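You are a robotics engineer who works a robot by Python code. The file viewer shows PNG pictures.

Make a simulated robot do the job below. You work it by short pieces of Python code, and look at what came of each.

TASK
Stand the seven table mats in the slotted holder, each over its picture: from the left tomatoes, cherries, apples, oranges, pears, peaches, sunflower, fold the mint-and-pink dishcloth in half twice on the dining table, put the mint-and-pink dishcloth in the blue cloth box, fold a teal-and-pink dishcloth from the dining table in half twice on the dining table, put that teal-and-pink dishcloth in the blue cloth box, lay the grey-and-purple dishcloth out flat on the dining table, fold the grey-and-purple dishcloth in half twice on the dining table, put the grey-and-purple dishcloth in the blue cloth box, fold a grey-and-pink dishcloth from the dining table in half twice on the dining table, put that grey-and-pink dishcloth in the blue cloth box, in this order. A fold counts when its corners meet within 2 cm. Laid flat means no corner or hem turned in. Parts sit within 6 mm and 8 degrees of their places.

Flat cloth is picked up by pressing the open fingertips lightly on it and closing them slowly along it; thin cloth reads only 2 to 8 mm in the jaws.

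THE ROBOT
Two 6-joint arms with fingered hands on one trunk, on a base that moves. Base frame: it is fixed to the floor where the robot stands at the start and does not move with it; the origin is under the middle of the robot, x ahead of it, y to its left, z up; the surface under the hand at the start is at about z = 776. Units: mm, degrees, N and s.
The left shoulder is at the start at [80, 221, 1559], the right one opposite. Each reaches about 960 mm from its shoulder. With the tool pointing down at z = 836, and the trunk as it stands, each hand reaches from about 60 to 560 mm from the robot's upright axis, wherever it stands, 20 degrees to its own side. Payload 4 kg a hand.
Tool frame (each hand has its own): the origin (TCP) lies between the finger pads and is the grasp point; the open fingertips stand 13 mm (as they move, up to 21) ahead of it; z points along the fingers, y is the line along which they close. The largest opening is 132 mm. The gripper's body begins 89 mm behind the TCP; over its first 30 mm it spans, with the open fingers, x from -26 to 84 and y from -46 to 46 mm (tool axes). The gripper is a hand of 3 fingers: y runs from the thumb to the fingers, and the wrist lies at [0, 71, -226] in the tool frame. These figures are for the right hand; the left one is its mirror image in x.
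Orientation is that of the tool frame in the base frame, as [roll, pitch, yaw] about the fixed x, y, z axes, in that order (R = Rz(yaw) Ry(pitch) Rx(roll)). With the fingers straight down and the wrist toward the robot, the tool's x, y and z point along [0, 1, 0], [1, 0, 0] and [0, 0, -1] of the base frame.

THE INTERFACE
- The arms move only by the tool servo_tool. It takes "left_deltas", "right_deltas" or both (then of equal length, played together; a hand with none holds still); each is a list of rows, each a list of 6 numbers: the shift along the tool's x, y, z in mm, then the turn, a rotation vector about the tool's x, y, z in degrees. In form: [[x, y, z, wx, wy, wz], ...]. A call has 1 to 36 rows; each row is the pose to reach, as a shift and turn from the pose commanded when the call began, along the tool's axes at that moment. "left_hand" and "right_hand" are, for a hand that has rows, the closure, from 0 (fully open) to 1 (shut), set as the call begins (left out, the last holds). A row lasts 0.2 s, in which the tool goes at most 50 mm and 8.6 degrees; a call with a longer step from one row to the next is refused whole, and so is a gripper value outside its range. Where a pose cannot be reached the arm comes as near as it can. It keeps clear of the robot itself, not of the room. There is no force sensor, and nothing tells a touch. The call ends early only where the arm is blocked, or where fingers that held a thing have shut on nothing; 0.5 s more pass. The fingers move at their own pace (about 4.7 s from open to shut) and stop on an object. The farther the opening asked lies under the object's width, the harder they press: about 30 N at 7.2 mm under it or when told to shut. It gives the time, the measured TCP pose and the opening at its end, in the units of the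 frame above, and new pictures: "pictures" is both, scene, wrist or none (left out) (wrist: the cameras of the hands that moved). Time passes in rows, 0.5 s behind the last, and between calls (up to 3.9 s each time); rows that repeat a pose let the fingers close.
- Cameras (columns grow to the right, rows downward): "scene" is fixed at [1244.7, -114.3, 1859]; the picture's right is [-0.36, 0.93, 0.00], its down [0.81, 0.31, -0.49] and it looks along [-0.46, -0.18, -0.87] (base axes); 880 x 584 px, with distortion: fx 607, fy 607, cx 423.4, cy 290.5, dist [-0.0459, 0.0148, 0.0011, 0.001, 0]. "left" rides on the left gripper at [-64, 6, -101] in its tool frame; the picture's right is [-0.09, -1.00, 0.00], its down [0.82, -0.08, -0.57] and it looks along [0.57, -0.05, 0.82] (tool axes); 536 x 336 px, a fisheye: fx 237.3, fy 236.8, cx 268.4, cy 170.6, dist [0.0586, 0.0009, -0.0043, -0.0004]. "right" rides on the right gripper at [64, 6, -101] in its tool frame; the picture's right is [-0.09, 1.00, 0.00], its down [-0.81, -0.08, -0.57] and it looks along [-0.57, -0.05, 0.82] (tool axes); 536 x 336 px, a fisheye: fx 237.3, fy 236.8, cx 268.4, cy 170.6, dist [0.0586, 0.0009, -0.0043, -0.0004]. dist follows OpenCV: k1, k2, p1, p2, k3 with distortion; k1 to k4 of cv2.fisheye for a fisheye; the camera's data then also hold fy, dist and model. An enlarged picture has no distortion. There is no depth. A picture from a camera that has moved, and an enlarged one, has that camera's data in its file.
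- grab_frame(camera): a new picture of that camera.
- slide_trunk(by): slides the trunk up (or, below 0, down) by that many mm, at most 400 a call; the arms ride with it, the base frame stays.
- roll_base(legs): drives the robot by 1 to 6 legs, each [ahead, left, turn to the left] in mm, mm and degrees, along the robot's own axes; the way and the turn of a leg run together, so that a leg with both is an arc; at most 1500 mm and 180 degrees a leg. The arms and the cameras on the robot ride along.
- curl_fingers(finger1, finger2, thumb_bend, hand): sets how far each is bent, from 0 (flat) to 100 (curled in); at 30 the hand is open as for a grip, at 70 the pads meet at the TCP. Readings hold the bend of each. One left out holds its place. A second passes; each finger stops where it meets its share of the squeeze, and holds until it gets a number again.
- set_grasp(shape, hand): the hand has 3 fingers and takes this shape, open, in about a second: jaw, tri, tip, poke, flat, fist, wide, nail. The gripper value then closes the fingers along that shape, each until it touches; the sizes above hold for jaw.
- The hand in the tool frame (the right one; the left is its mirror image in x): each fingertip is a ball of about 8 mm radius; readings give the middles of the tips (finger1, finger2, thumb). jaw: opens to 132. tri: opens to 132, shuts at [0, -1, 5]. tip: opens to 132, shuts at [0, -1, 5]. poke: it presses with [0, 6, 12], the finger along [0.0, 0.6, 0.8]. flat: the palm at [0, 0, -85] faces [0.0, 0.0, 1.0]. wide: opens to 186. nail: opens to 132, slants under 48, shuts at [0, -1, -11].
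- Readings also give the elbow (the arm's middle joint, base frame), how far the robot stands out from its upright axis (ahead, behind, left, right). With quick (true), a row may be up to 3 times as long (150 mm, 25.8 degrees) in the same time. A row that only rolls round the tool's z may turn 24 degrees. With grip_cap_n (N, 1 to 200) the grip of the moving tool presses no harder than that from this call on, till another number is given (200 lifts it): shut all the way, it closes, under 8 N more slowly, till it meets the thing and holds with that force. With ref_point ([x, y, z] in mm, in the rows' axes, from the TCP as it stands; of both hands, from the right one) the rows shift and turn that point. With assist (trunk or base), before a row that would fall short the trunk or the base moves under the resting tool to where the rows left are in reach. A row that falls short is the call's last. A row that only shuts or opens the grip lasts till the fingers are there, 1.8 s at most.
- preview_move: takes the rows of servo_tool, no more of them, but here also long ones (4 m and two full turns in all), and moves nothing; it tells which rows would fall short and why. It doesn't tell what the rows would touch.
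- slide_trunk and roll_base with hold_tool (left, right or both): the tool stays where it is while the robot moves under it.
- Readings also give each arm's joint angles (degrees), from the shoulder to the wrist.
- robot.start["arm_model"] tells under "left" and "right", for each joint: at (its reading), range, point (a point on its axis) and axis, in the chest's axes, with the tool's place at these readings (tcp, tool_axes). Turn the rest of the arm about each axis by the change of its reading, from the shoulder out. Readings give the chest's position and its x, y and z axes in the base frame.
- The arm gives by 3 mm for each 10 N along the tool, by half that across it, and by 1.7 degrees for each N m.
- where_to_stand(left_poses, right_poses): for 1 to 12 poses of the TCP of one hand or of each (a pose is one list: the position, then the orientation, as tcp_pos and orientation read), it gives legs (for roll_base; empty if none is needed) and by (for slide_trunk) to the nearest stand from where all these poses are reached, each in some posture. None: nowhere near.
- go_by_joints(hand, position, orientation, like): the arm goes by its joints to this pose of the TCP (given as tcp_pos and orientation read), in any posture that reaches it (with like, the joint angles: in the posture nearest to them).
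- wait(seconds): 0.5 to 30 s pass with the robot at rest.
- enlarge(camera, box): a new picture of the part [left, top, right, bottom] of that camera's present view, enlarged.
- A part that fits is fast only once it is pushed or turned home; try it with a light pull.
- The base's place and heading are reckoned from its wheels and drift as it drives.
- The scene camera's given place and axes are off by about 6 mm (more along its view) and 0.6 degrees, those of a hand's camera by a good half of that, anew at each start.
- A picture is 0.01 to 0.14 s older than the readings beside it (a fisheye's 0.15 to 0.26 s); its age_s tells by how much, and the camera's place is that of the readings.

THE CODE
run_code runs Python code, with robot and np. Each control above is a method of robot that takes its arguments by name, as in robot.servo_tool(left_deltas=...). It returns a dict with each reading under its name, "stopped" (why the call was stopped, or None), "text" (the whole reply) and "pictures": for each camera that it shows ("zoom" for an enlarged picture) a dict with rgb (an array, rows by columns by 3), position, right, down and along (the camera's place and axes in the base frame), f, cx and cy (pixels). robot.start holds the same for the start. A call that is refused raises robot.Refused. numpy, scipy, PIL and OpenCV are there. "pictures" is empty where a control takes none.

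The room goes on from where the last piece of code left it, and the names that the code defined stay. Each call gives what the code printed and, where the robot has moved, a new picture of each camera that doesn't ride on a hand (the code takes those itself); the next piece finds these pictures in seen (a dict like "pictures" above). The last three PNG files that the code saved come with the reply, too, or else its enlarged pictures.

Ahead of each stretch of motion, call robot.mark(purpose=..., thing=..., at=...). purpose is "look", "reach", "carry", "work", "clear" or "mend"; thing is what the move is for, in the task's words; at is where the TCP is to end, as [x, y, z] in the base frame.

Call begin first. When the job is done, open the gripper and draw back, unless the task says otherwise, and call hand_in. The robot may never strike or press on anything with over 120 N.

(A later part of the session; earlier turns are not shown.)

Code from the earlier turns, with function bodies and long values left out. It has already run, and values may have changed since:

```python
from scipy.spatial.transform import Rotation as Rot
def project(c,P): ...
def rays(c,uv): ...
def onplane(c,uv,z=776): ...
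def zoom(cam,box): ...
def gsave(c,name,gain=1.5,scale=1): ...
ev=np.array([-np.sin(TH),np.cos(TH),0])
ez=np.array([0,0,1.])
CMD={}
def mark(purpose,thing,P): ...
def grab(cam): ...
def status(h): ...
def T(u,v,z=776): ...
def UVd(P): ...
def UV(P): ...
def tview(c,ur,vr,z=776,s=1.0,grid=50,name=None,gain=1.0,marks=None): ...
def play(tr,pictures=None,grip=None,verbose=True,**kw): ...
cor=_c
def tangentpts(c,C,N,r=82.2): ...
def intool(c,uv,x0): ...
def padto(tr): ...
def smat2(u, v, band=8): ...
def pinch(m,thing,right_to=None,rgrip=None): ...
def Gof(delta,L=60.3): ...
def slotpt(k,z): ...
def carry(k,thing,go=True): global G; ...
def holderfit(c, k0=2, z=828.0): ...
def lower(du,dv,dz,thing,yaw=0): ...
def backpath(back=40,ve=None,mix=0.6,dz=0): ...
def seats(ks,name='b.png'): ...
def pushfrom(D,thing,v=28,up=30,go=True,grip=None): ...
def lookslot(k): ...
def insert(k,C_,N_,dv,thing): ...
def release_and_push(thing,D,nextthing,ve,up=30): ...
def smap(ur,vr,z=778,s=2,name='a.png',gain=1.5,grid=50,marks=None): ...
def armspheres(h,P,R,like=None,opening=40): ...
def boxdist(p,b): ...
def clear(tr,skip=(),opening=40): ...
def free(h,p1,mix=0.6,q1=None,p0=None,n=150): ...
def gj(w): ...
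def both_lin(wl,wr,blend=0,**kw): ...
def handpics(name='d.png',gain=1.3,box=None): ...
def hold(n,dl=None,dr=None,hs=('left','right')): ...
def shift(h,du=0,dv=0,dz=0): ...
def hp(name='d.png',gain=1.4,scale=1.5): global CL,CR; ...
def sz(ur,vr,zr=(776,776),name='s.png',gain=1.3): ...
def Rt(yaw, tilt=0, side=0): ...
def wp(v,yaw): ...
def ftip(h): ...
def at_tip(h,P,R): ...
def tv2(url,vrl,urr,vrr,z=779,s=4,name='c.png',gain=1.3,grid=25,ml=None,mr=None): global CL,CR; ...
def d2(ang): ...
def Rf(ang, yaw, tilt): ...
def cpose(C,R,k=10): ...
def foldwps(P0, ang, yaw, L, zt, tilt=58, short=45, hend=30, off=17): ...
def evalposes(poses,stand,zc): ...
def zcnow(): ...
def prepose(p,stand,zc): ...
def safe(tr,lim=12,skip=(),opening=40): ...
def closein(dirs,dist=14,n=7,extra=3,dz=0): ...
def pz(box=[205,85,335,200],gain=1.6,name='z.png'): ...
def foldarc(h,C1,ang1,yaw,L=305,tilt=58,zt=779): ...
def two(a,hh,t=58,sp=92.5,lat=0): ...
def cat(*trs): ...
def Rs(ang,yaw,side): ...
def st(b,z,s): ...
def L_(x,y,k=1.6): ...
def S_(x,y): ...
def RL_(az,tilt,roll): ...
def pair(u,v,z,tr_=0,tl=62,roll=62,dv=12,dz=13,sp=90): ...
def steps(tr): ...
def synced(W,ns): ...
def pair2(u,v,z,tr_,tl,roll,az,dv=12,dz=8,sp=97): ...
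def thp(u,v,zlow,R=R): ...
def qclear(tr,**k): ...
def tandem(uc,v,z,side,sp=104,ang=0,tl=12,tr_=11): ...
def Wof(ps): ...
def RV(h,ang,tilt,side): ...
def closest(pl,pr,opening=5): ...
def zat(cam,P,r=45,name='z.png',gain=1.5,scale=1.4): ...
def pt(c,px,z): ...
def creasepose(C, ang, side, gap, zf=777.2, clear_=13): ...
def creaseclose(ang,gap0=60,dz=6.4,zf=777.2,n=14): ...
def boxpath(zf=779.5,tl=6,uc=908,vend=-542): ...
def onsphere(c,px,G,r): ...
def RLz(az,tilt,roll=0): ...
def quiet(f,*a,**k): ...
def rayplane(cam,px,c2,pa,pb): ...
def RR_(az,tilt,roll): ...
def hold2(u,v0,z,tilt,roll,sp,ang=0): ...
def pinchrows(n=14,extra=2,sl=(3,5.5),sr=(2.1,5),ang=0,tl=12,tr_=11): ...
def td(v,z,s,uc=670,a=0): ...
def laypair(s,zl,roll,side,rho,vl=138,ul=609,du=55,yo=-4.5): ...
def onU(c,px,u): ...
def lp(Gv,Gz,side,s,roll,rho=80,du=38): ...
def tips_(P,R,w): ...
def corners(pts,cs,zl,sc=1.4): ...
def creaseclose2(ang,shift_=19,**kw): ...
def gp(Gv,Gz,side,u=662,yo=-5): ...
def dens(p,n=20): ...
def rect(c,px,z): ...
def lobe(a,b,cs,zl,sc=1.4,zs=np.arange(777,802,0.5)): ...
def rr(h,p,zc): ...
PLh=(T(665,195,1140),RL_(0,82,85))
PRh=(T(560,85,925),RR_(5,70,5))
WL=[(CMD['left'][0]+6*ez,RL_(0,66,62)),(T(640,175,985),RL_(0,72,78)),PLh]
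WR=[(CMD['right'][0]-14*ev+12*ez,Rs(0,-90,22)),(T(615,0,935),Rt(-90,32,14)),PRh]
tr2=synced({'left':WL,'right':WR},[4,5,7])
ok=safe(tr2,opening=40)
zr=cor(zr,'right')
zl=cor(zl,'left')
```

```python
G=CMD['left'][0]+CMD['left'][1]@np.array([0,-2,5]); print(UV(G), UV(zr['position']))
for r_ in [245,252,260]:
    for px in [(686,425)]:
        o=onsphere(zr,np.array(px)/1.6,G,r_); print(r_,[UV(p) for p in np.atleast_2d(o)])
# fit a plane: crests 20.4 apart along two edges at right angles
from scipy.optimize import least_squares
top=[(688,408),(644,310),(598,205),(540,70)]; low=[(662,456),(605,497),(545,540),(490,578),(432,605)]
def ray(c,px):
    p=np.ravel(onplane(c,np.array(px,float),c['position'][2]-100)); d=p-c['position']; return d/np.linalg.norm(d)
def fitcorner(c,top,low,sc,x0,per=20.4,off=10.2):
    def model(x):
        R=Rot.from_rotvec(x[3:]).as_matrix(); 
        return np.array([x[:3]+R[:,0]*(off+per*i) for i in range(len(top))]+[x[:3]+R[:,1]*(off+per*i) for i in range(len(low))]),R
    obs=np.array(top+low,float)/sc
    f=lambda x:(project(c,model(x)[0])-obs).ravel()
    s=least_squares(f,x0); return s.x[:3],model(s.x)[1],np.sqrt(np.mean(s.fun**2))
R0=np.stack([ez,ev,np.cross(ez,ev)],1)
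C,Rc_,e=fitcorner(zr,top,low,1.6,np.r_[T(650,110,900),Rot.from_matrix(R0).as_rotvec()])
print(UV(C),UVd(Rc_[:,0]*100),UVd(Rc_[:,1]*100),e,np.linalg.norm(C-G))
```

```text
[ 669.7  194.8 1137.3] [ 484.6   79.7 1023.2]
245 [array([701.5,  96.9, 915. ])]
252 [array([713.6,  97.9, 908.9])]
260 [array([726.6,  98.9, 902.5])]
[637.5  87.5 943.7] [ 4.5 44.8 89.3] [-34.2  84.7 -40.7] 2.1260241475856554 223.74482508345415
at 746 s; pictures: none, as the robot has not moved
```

```python
cs=sz((600,760),(60,260),(780,1150))
for t in [0,0.25,0.5,0.75,1]:
    P=T(637.5,87.5,943.7)*(1-t)+T(713.6,97.9,908.9)*t
    print(UV(P),project(cs,P)[0].round(0),(project(zl,P)[0]*1.6).round(0),np.linalg.norm(P-G).round(0))
try: print(UV(rayplane(zr,np.array([540,70])/1.6,zl,np.array([690,350])/1.6,np.array([850,312])/1.6)),UV(rayplane(zr,np.array([688,408])/1.6,zl,np.array([690,350])/1.6,np.array([850,312])/1.6)))
except Exception as e: print(e)
```

```text
[637.5  87.5 943.7] [439. 247.] [985. 262.] 224.0
[656.5  90.1 935. ] [419. 265.] [889. 276.] 228.0
[675.5  92.7 926.3] [399. 283.] [824. 285.] 235.0
[694.6  95.3 917.6] [379. 300.] [777. 292.] 243.0
[713.6  97.9 908.9] [359. 318.] [741. 297.] 252.0
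[ 630.4  116.4 1008.5] [620.   90.  959.4]
at 748 s; pictures: s.png
```

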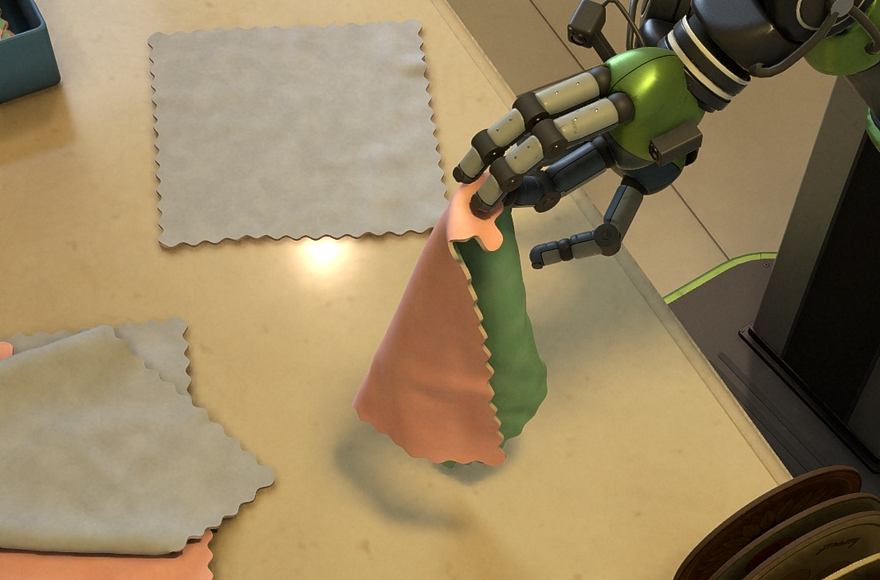

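```python
cs=sz((600,760),(60,260),(780,1150))
c=grab('right'); zr=zoom('right',[80,0,330,170]); gsave(zr,'z.png',1.4,1.6); zr=cor(zr,'right')
hp()
```

```text
at 748 s; pictures: s.png, z.png, d.png
```

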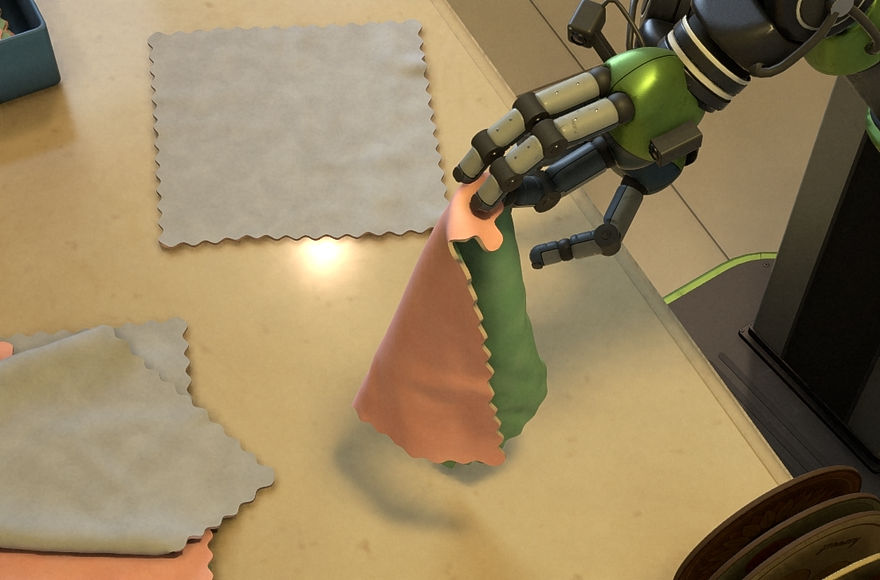

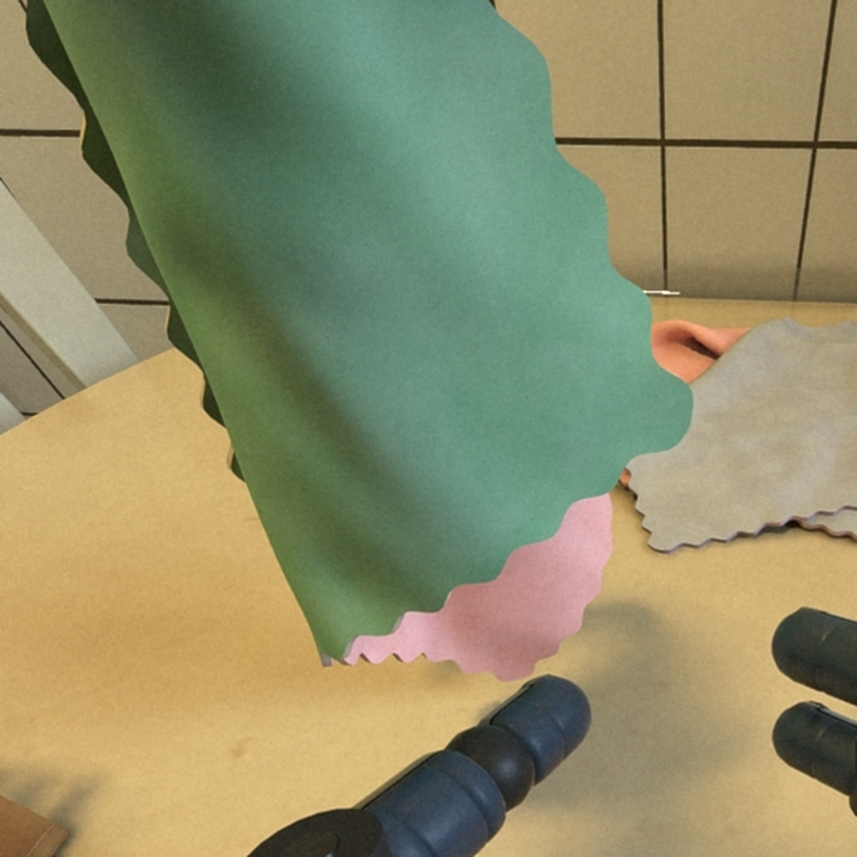

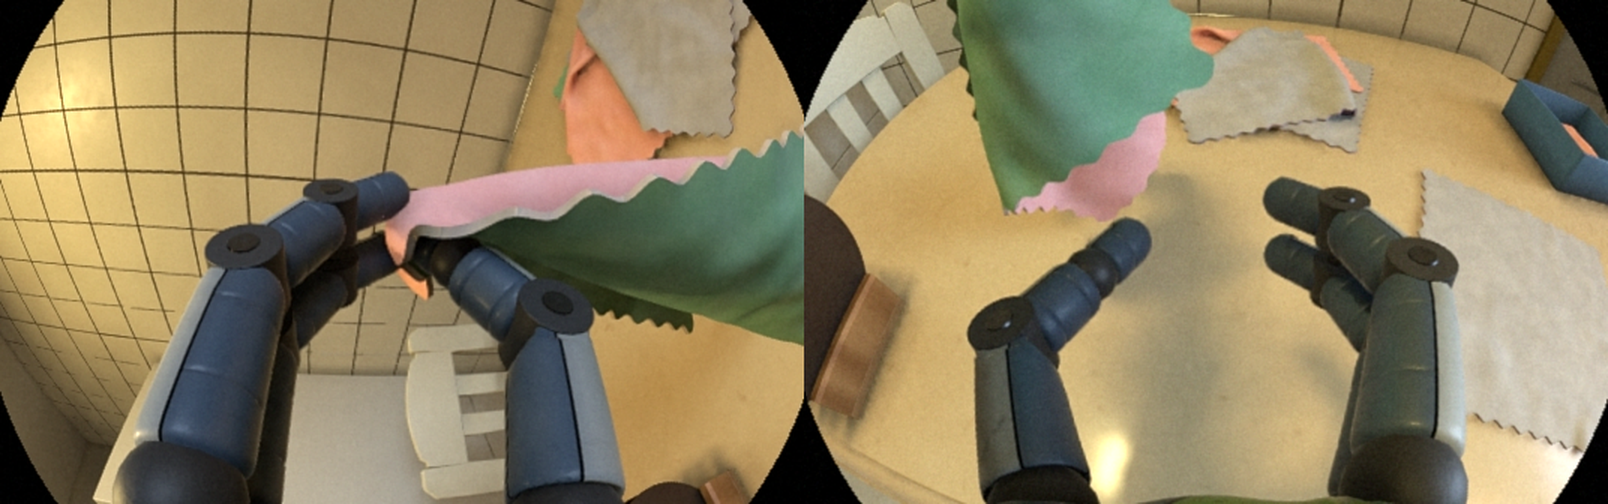

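```python
zl=zoom('left',[400,70,536,160]); gsave(zl,'z2.png',1.5,2.0); zl=cor(zl,'left'); print(zl['rgb'].shape)
```

```text
(536, 536, 3)
at 748 s; pictures: z2.png
```

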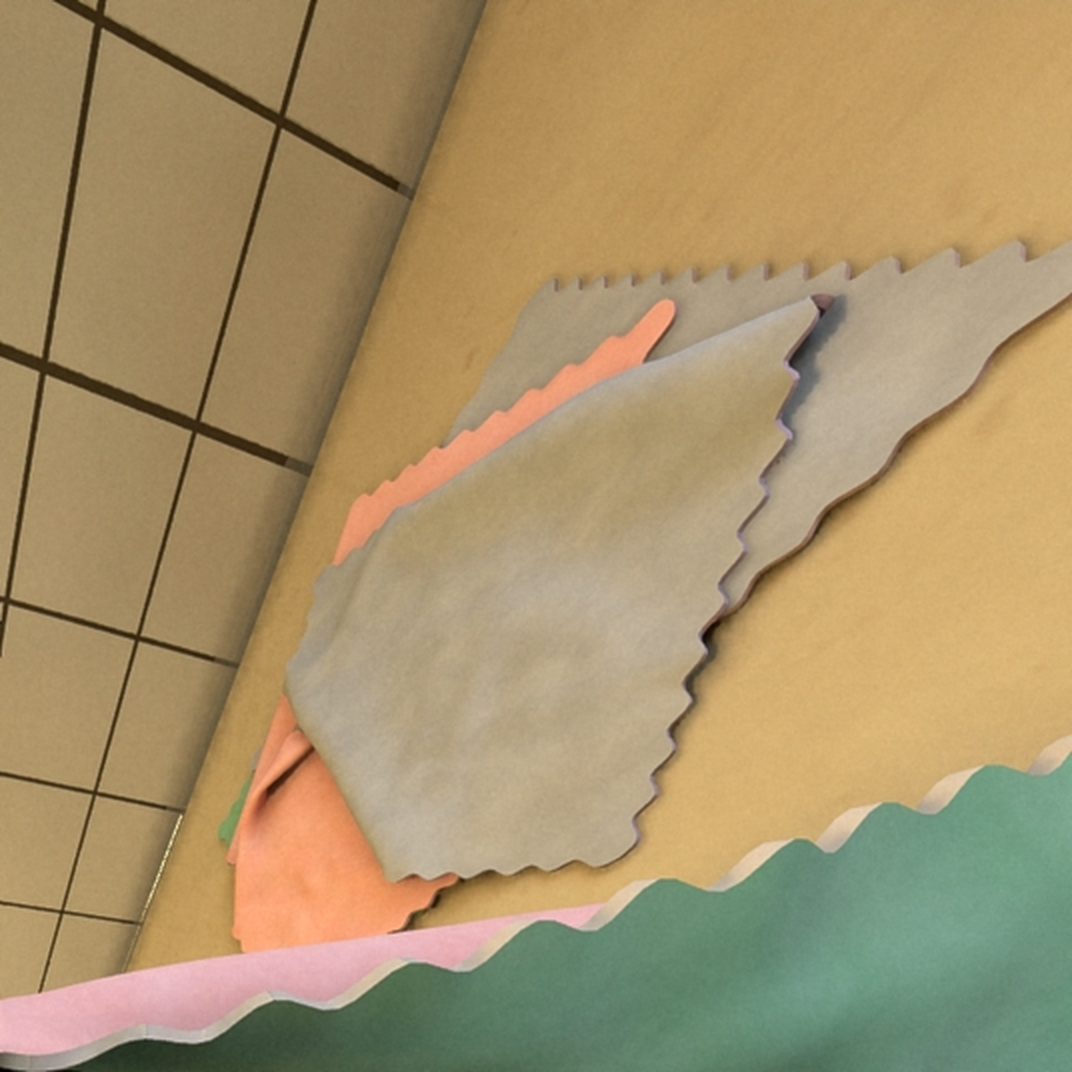

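```python
lc=np.array([(145,1028),(275,995),(405,960),(535,922),(660,880),(790,840),(885,803),(985,766)],float)/2.0
rc=np.array([(543,62),(603,198),(649,303),(692,402)],float)/1.6
def fitedge(k0,per=20.4):
    # right camera's crests are numbers k0..k0+3 counted from the left camera's first one
    def P(x,i): return x[:3]+x[3:6]*i+x[6:9]*i*i
    def f(x):
        a=(project(zl,np.array([P(x,i) for i in range(8)]))-lc).ravel()/3
        b=(project(zr,np.array([P(x,k0+i) for i in range(4)]))-rc).ravel()/3
        c=[(np.linalg.norm(P(x,i+1)-P(x,i))-per)*2 for i in range(k0+3)]
        return np.r_[a,b,c,x[6:9]*2]
    s=least_squares(f,np.r_[G-50*ez,(T(650,90,935)-G)/12,0,0,0]); return P(s.x,k0+3),P(s.x,0),P(s.x,k0+3)-P(s.x,k0+2),s.cost
for k0 in range(4,9):
    e,b,d,cst=fitedge(k0); print(k0,UV(e),UV(b),UVd(d),round(cst,1),np.linalg.norm(e-G).round(0))
```

```text
4 [662.7  99.7 946.6] [ 686.1  185.8 1071.2] [  1.4  -9.  -20.1] 209.3 213.0
5 [656.3  95.8 949.4] [ 662.3  177.5 1096.3] [  3.9  -8.2 -19.5] 54.8 213.0
6 [648.3  93.4 951.5] [ 632.8  165.2 1121.4] [  3.5  -7.7 -19.1] 14.0 213.0
7 [637.7  91.4 953.5] [ 609.3  154.7 1138.8] [  1.5  -7.5 -18.9] 47.5 213.0
8 [628.6  90.3 955.3] [ 595.9  148.5 1147.9] [  0.3  -7.  -18.6] 173.5 214.0
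at 748 s; pictures: none, as the robot has not moved
```

```python
Rg=RR_(80,68,0); Pg=T(630,116,961)
WR=[(T(580,30,965),RR_(42,70,2)),(Pg-62*Rg[:,2],Rg),(Pg-40*Rg[:,2],Rg)]
tr=synced({'right':WR},[5,5,2]); ok=safe(tr,opening=50); print(ok,[rr('right',p,zcnow()) for p in WR+[(Pg,Rg)]])
if ok:
    mark('mend','teal-and-pink dishcloth',WR[-1][0])
    play(tr,grip={'right':1-44/132})
```

```text
unreachable right [602.3  44.2 980.6]
clear: {'col right': 16}
False [[6.0, -20.0, 123.0, 72.0, -87.0, 26.0], None, None, None]
at 748 s; pictures: none, as the robot has not moved
```

```python
hp()
c=grab('right'); zr2=zoom('right',[170,0,390,220]); gsave(zr2,'z.png',1.4,1.6); zr2=cor(zr2,'right')
print(project(zr2,T(643,89,944))[0]*1.6)
```

```text
[399.2 284.4]
at 748 s; pictures: d.png, z.png
```

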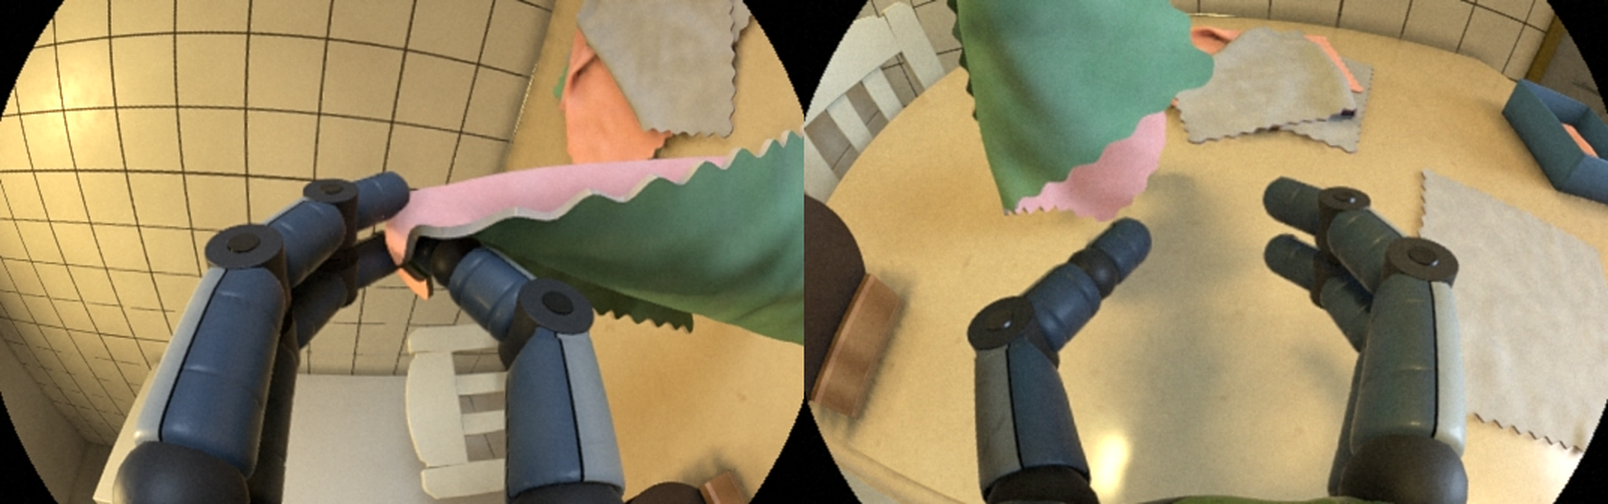

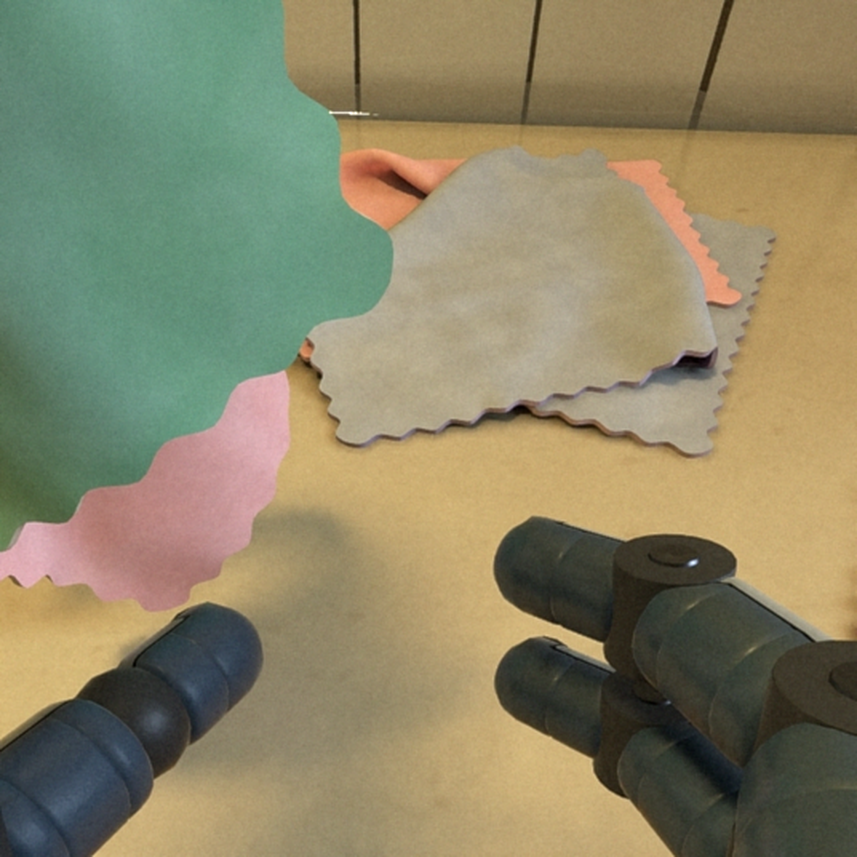

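```python
C0=T(643,89,944); Gp0=T(630,120.5,958.6)
for daz,ul,vl in [(-30,680,220),(-40,690,220),(-50,690,220),(-50,700,200)]:
    Z=Rot.from_rotvec([0,0,np.radians(daz)]).as_matrix(); RL=Z@CMD['left'][1]; PL=T(ul,vl,1140); Gn=PL+RL@np.array([0,-2,5])
    gp_=Gn+Z@(Gp0-G)
    print(daz,UV(gp_),rr('left',(PL,RL),zcnow()))
    for az in [45,55,65]:
        Rg=RR_(az,68,0); print('    ',az,rr('right',(gp_-4*Rg[:,2],Rg),zcnow()),rr('right',(gp_-64*Rg[:,2],Rg),zcnow()))
```

```text
-30 [612.4 173.  958.6] [4.0, 8.0, 131.0, 30.0, -105.0, -21.0]
     45 [-19.0, -8.0, 113.0, 65.0, -68.0, 38.0] [-15.0, -16.0, 123.0, 66.0, -72.0, 40.0]
     55 [-14.0, -4.0, 109.0, 70.0, -81.0, 33.0] [-8.0, -10.0, 118.0, 72.0, -88.0, 34.0]
     65 [-11.0, 1.0, 103.0, 74.0, -93.0, 28.0] [-4.0, -4.0, 112.0, 76.0, -100.0, 31.0]
-40 [615.3 185.4 958.6] [7.0, 13.0, 125.0, 37.0, -108.0, -30.0]
     45 [-21.0, -7.0, 111.0, 64.0, -66.0, 39.0] [-17.0, -14.0, 122.0, 65.0, -71.0, 41.0]
     55 [-16.0, -3.0, 107.0, 70.0, -80.0, 33.0] [-10.0, -9.0, 118.0, 71.0, -86.0, 35.0]
     65 [-13.0, 2.0, 102.0, 73.0, -92.0, 29.0] [-6.0, -3.0, 111.0, 75.0, -99.0, 31.0]
-50 [610.4 198.9 958.6] [10.0, 17.0, 119.0, 43.0, -112.0, -39.0]
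     45 [-23.0, -7.0, 111.0, 63.0, -64.0, 40.0] [-20.0, -14.0, 122.0, 63.0, -68.0, 42.0]
     55 [-18.0, -3.0, 107.0, 69.0, -78.0, 34.0] [-13.0, -9.0, 118.0, 70.0, -83.0, 36.0]
     65 [-15.0, 2.0, 102.0, 73.0, -90.0, 29.0] [-9.0, -3.0, 111.0, 75.0, -97.0, 32.0]
-50 [620.4 178.9 958.6] [7.0, 17.0, 118.0, 42.0, -111.0, -37.0]
     45 [-19.0, -7.0, 111.0, 65.0, -68.0, 39.0] [-16.0, -14.0, 122.0, 65.0, -72.0, 40.0]
     55 [-15.0, -3.0, 107.0, 70.0, -81.0, 33.0] [-9.0, -9.0, 117.0, 71.0, -87.0, 35.0]
     65 [-11.0, 2.0, 101.0, 74.0, -93.0, 28.0] [-5.0, -2.0, 111.0, 76.0, -100.0, 31.0]
at 748 s; pictures: none, as the robot has not moved
```

```python
Z=Rot.from_rotvec([0,0,np.radians(-35)]).as_matrix(); RL=Z@CMD['left'][1]; PL=T(685,220,1140); Gn=PL+RL@np.array([0,-2,5])
gp_=Gn+Z@(Gp0-G); Cn=Gn+Z@(C0-G); Rg=RR_(63,68,0); print(UV(gp_),UV(Cn))
WR=[(T(545,70,960),RR_(32,69,2)),(gp_-70*Rg[:,2],Rg)]
Zh=Rot.from_rotvec([0,0,np.radians(-17)]).as_matrix()
WL=[(T(675,208,1140),Zh@CMD['left'][1]),(PL,RL)]
tr=synced({'left':WL,'right':WR},[6,8]); ok=safe(tr,opening=50); print(ok,UV(WR[-1][0]))
if ok:
    mark('mend','teal-and-pink dishcloth',WR[-1][0])
    play(tr,grip={'right':1-44/132})
```

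```text
[613.6 179.  958.6] [606.2 145.8 944. ]
clear: {'col right': 32}
True [584.1 121.2 984.8]
left at [ 684.7  220.5 1140.5] err [-0.3  0.5  0.5] ang [ 0.1  0.2 -0.2] w 0.0 t 751.0
right at [583.3 121.2 984.9] err [-0.8 -0.   0.1] ang [ 0.1  0.3 -0. ] w 44.2 t 751.0
at 751 s; pictures: scene
```

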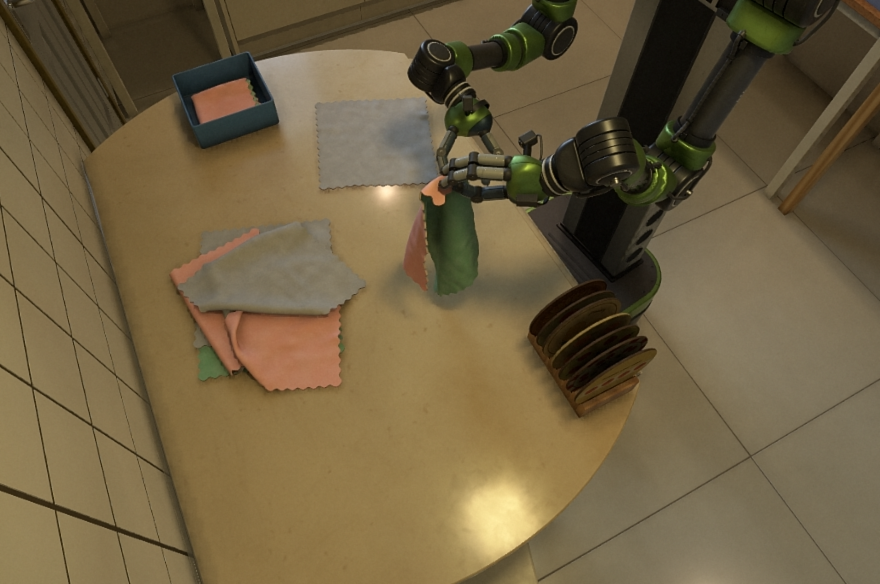

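```python
hp()
cs=sz((560,760),(100,300),(780,1150))
c=grab('right'); zr2=zoom('right',[160,0,380,220]); gsave(zr2,'z.png',1.4,1.6); zr2=cor(zr2,'right')
print(project(zr2,Cn)[0]*1.6,project(cs,Cn)[0])
```

```text
[479.2 636.8] [450.4 257.6]
at 753 s; pictures: d.png, s.png, z.png
```

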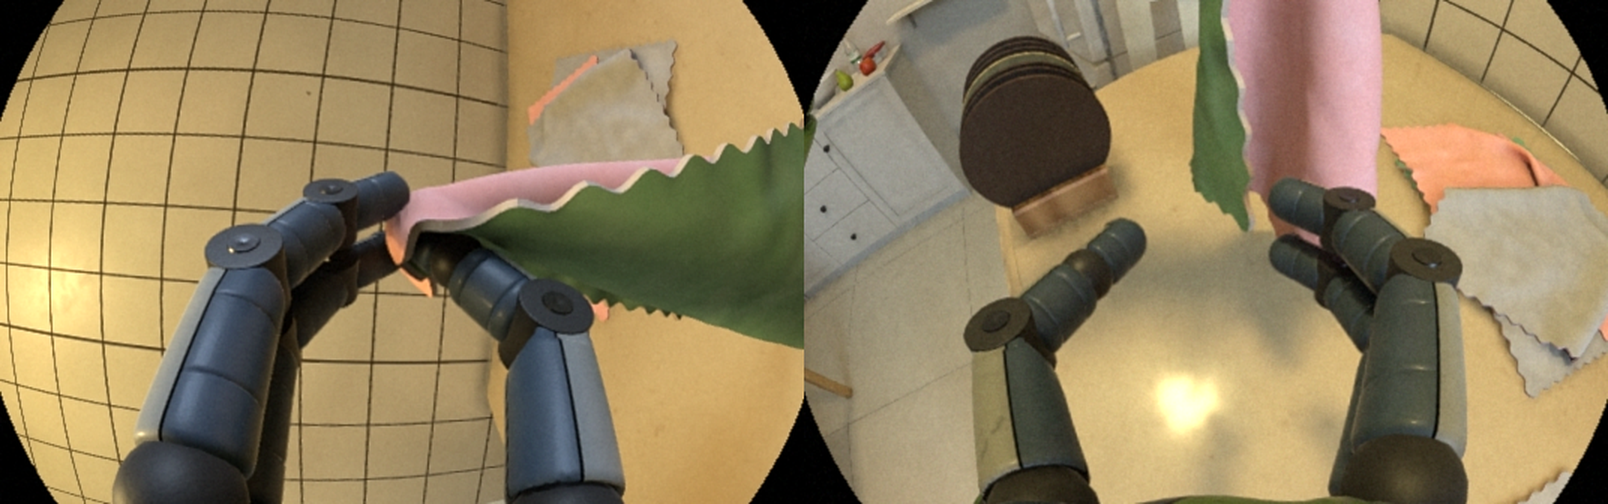

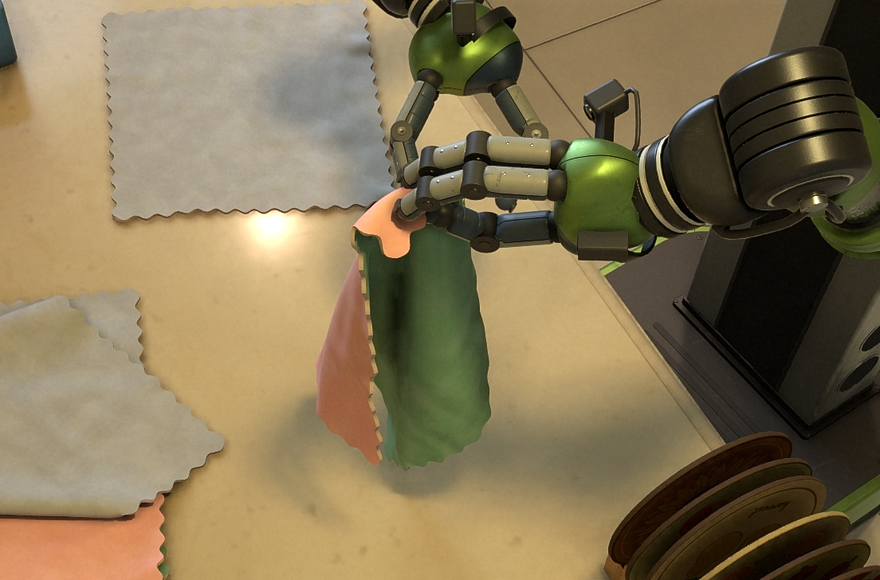

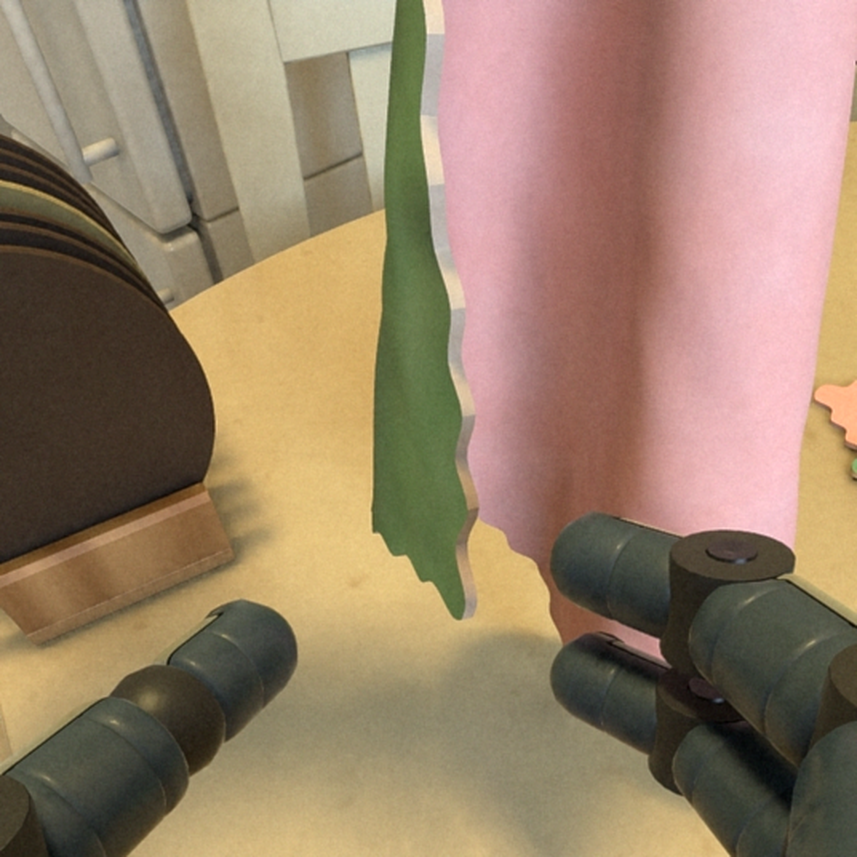

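```python
def closest2(p1,d1,p2,d2_):
    A=np.stack([d1,-d2_],1); t=np.linalg.lstsq(A,p2-p1,rcond=None)[0]; a=p1+t[0]*d1; b=p2+t[1]*d2_; return (a+b)/2,np.linalg.norm(a-b)
p1=Gn+Z@(np.array(zr['position'])-G); d1=Z@rays(zr,np.array([684,440])/1.6)[0]
Cc,e=closest2(p1,d1,np.array(zr2['position']),rays(zr2,np.array([465,612])/1.6)[0]); print(UV(Cc),e)
gq=Cc+(gp_-Cn)*np.array([1,1,1.0]); print(UV(gq))
Pg=gq-5*Rg[:,2]+2*Rg[:,1]
tr=synced({'right':[(Pg,Rg)]},[7]); ok=safe(tr,opening=50); print(ok,UV(Pg))
mark('mend','teal-and-pink dishcloth',Pg)
play(tr,grip={'right':1-34/132})
```

```text
[605.5 152.4 943.8] 4.030860748929992
[612.9 185.6 958.4]
clear: {}
True [612.6 180.6 960.2]
right at [612.1 180.9 960.8] err [-0.5  0.3  0.6] ang [-0.   0.3  0. ] w 34.1 t 754.9
at 755 s; pictures: scene
```

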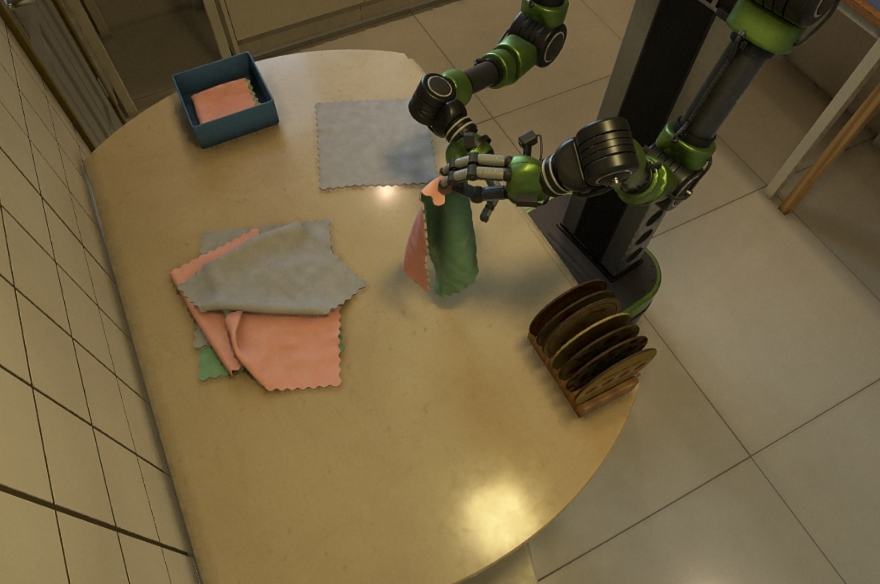

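```python
hp()
c=grab('right'); zr3=zoom('right',[160,30,380,250]); gsave(zr3,'z.png',1.4,1.6); zr3=cor(zr3,'right')
print(project(zr3,Cc)[0]*1.6)
```

```text
[495.9 738.6]
at 755 s; pictures: d.png, z.png
```

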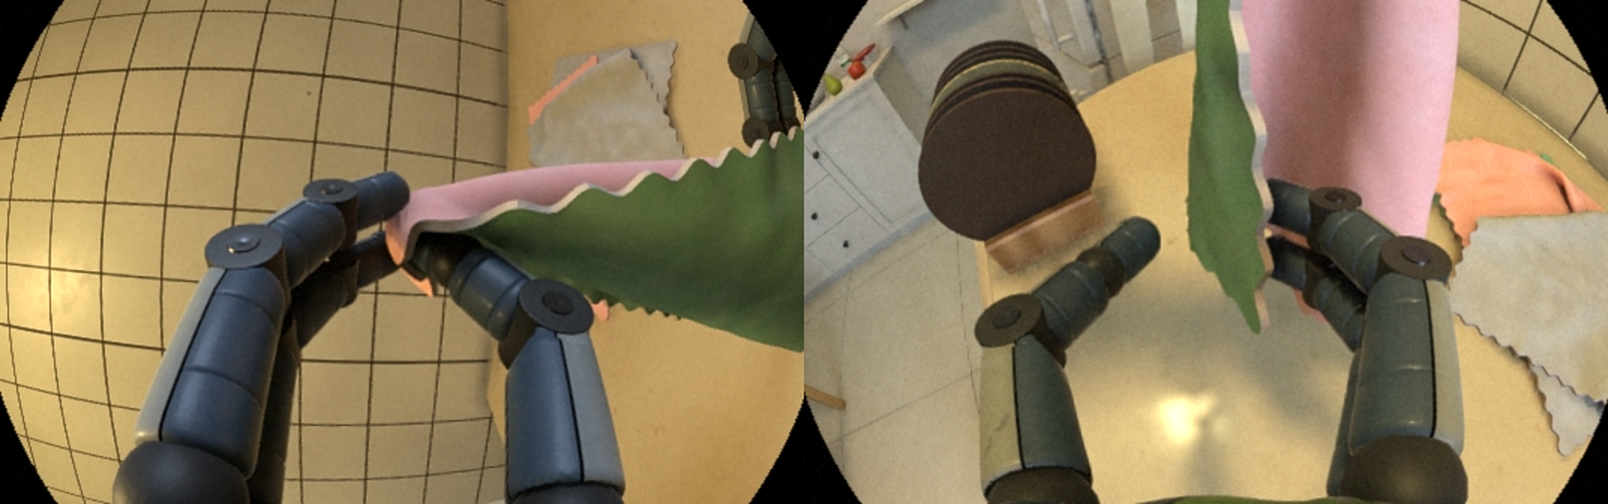

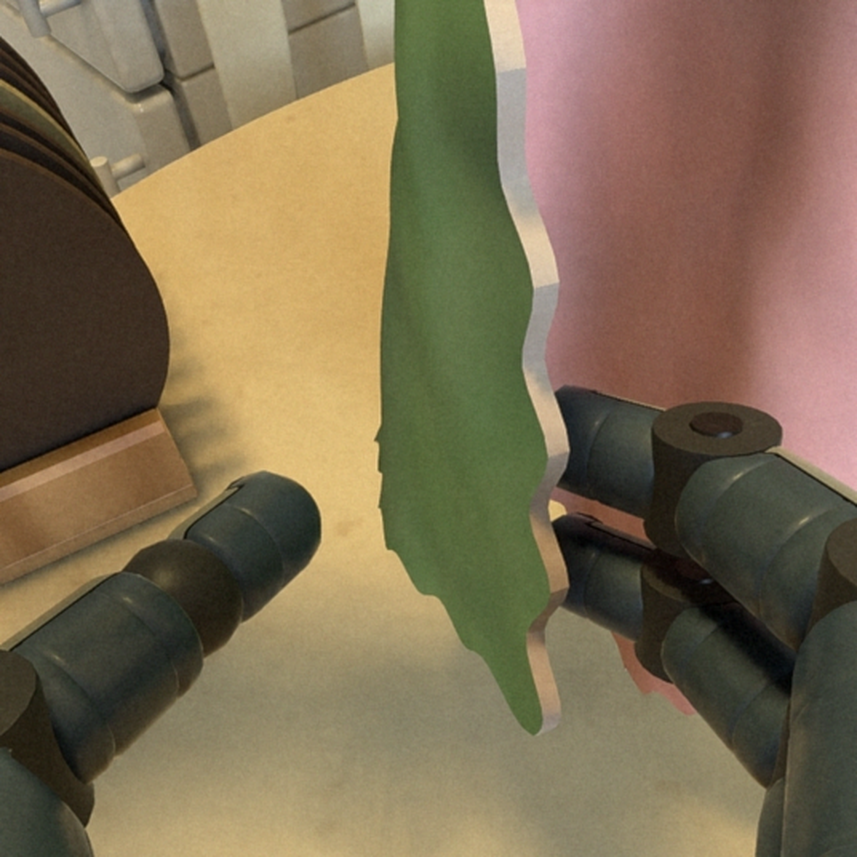

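```python
P0,R0=CMD['right']
mark('mend','teal-and-pink dishcloth',P0)
play(synced({'right':[(P0+5*R0[:,1],R0),(P0+5*R0[:,1],R0)]},[5,2]),grip={'right':1},grip_cap_n=10,verbose=False); status('right')
H0=hold2(600,140,1050,76,80,218)
WL=[(T(650,238,1112),RL_(-18,80,84)),H0[0]]; WR=[(T(598,100,1012),RR_(32,72,38)),H0[1]]
tr=synced({'left':WL,'right':WR},[7,7]); print(safe(tr,opening=10),max(np.linalg.norm(a[0]-b[0]) for a,b in zip(tr['left'],tr['right'])))
mark('mend','teal-and-pink dishcloth',H0[1][0])
if safe(tr,opening=10): play(tr)
```

```text
right tips [[12.3, 2.8, 6.2], [-11.9, 5.0, 7.3], [-0.1, -6.9, 5.2]] low z [961.2 938.3 949.1] bend [71.0, 71.0, 70.0]
clear: {'col left': 46, 'col right': 54, 'arms': 46}
True 218.00000000000006
clear: {'col left': 46, 'col right': 54, 'arms': 46}
left at [ 599.8  248.4 1050.4] err [-0.2 -0.6  0.4] ang [0.1 0.2 0.1] w 0.0 t 761.0
right at [ 599.1   31.7 1050.3] err [-0.9  0.7  0.3] ang [-0.  -0.1  0.3] w 0.0 t 761.0
at 761 s; pictures: scene
```

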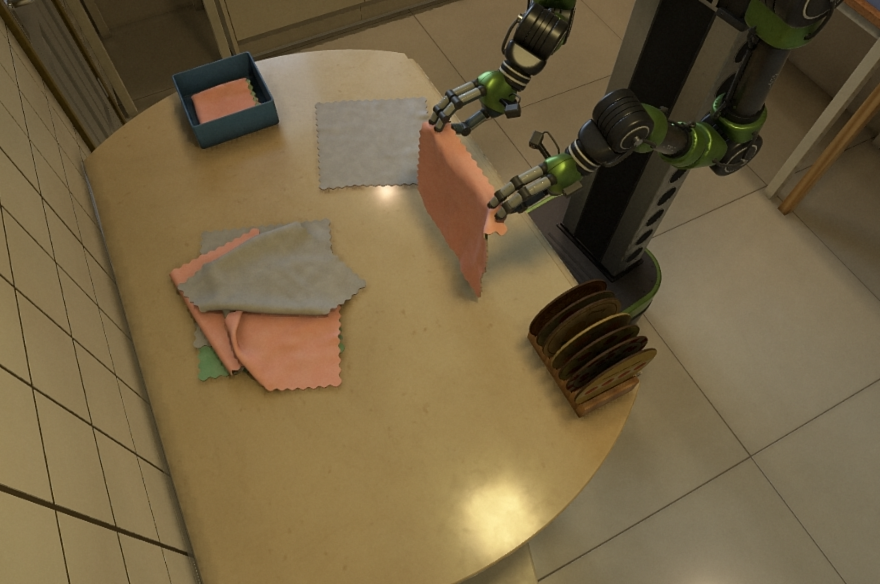

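```python
hp()
cs=sz((560,700),(-20,300),(780,1070))
```

```text
at 762 s; pictures: d.png, s.png
```

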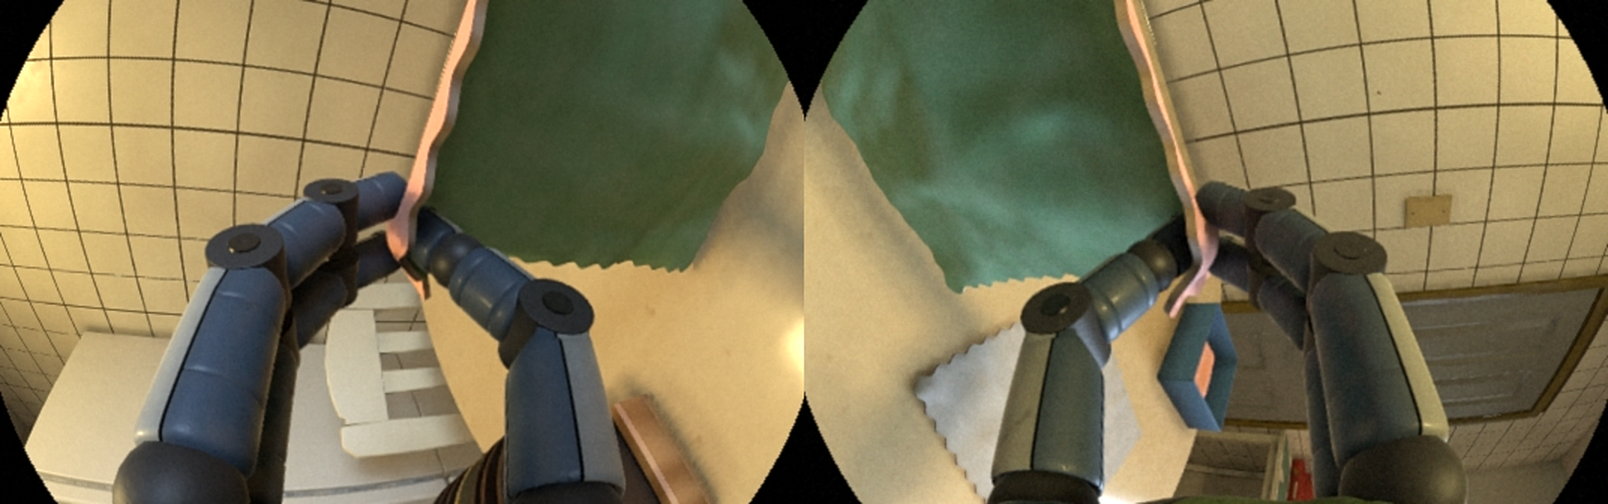

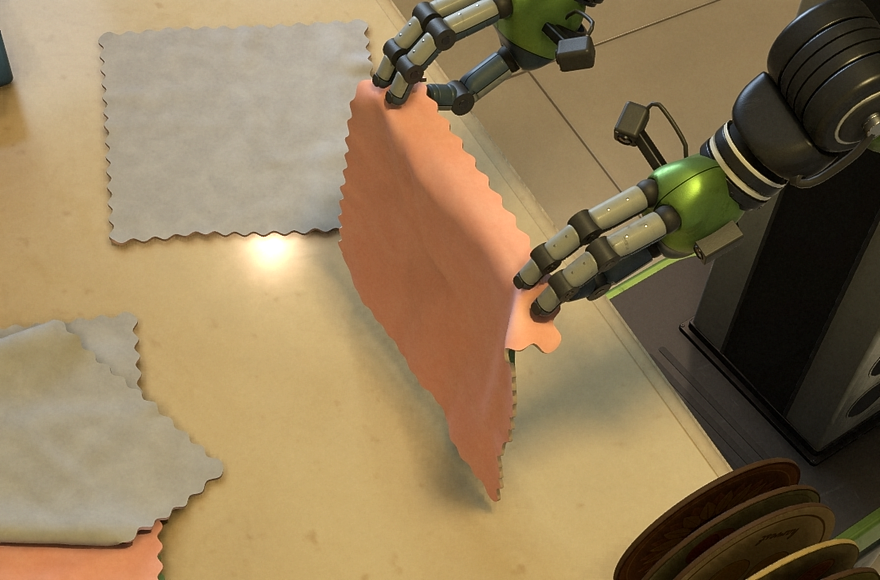

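```python
SP=217
ps=[hold2(584,140,1034,76,80,SP),hold2(625,140,1008,74,79,SP),hold2(655,140,986,73,78,SP),hold2(700,140,941,70,75,SP),hold2(738,140,899,68,72,SP)]
tr=synced(Wof(ps),[3,3,2,3,4]); ok=safe(tr,opening=10); print(ok)
mark('mend','teal-and-pink dishcloth',ps[-1][1][0])
if ok: play(tr)
```

```text
clear: {'col left': 43, 'arms': 45}
True
left at [737.4 247.7 899.3] err [-0.6 -0.8  0.3] ang [-0.  -0.1 -0. ] w 0.0 t 765.7
right at [737.1  31.7 899.7] err [-0.9  0.2  0.7] ang [-0.  -0.1 -0.1] w 0.0 t 765.7
at 766 s; pictures: scene
```

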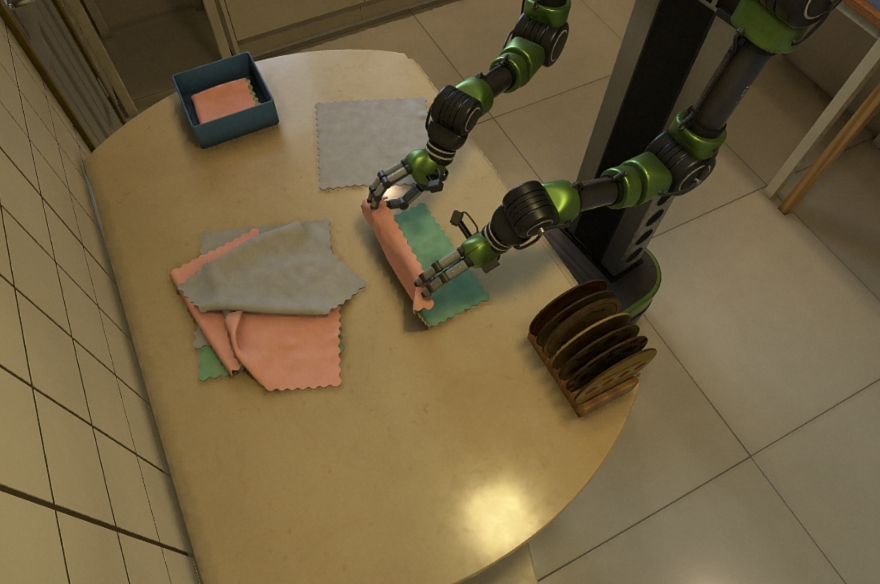

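```python
hp()
cs=sz((580,780),(-20,300),(776,900))
tview(cs,(560,800),(-40,320),z=779,s=3,grid=20,name='t.png',gain=1.3);
```

```text
at 766 s; pictures: d.png, s.png, t.png
```

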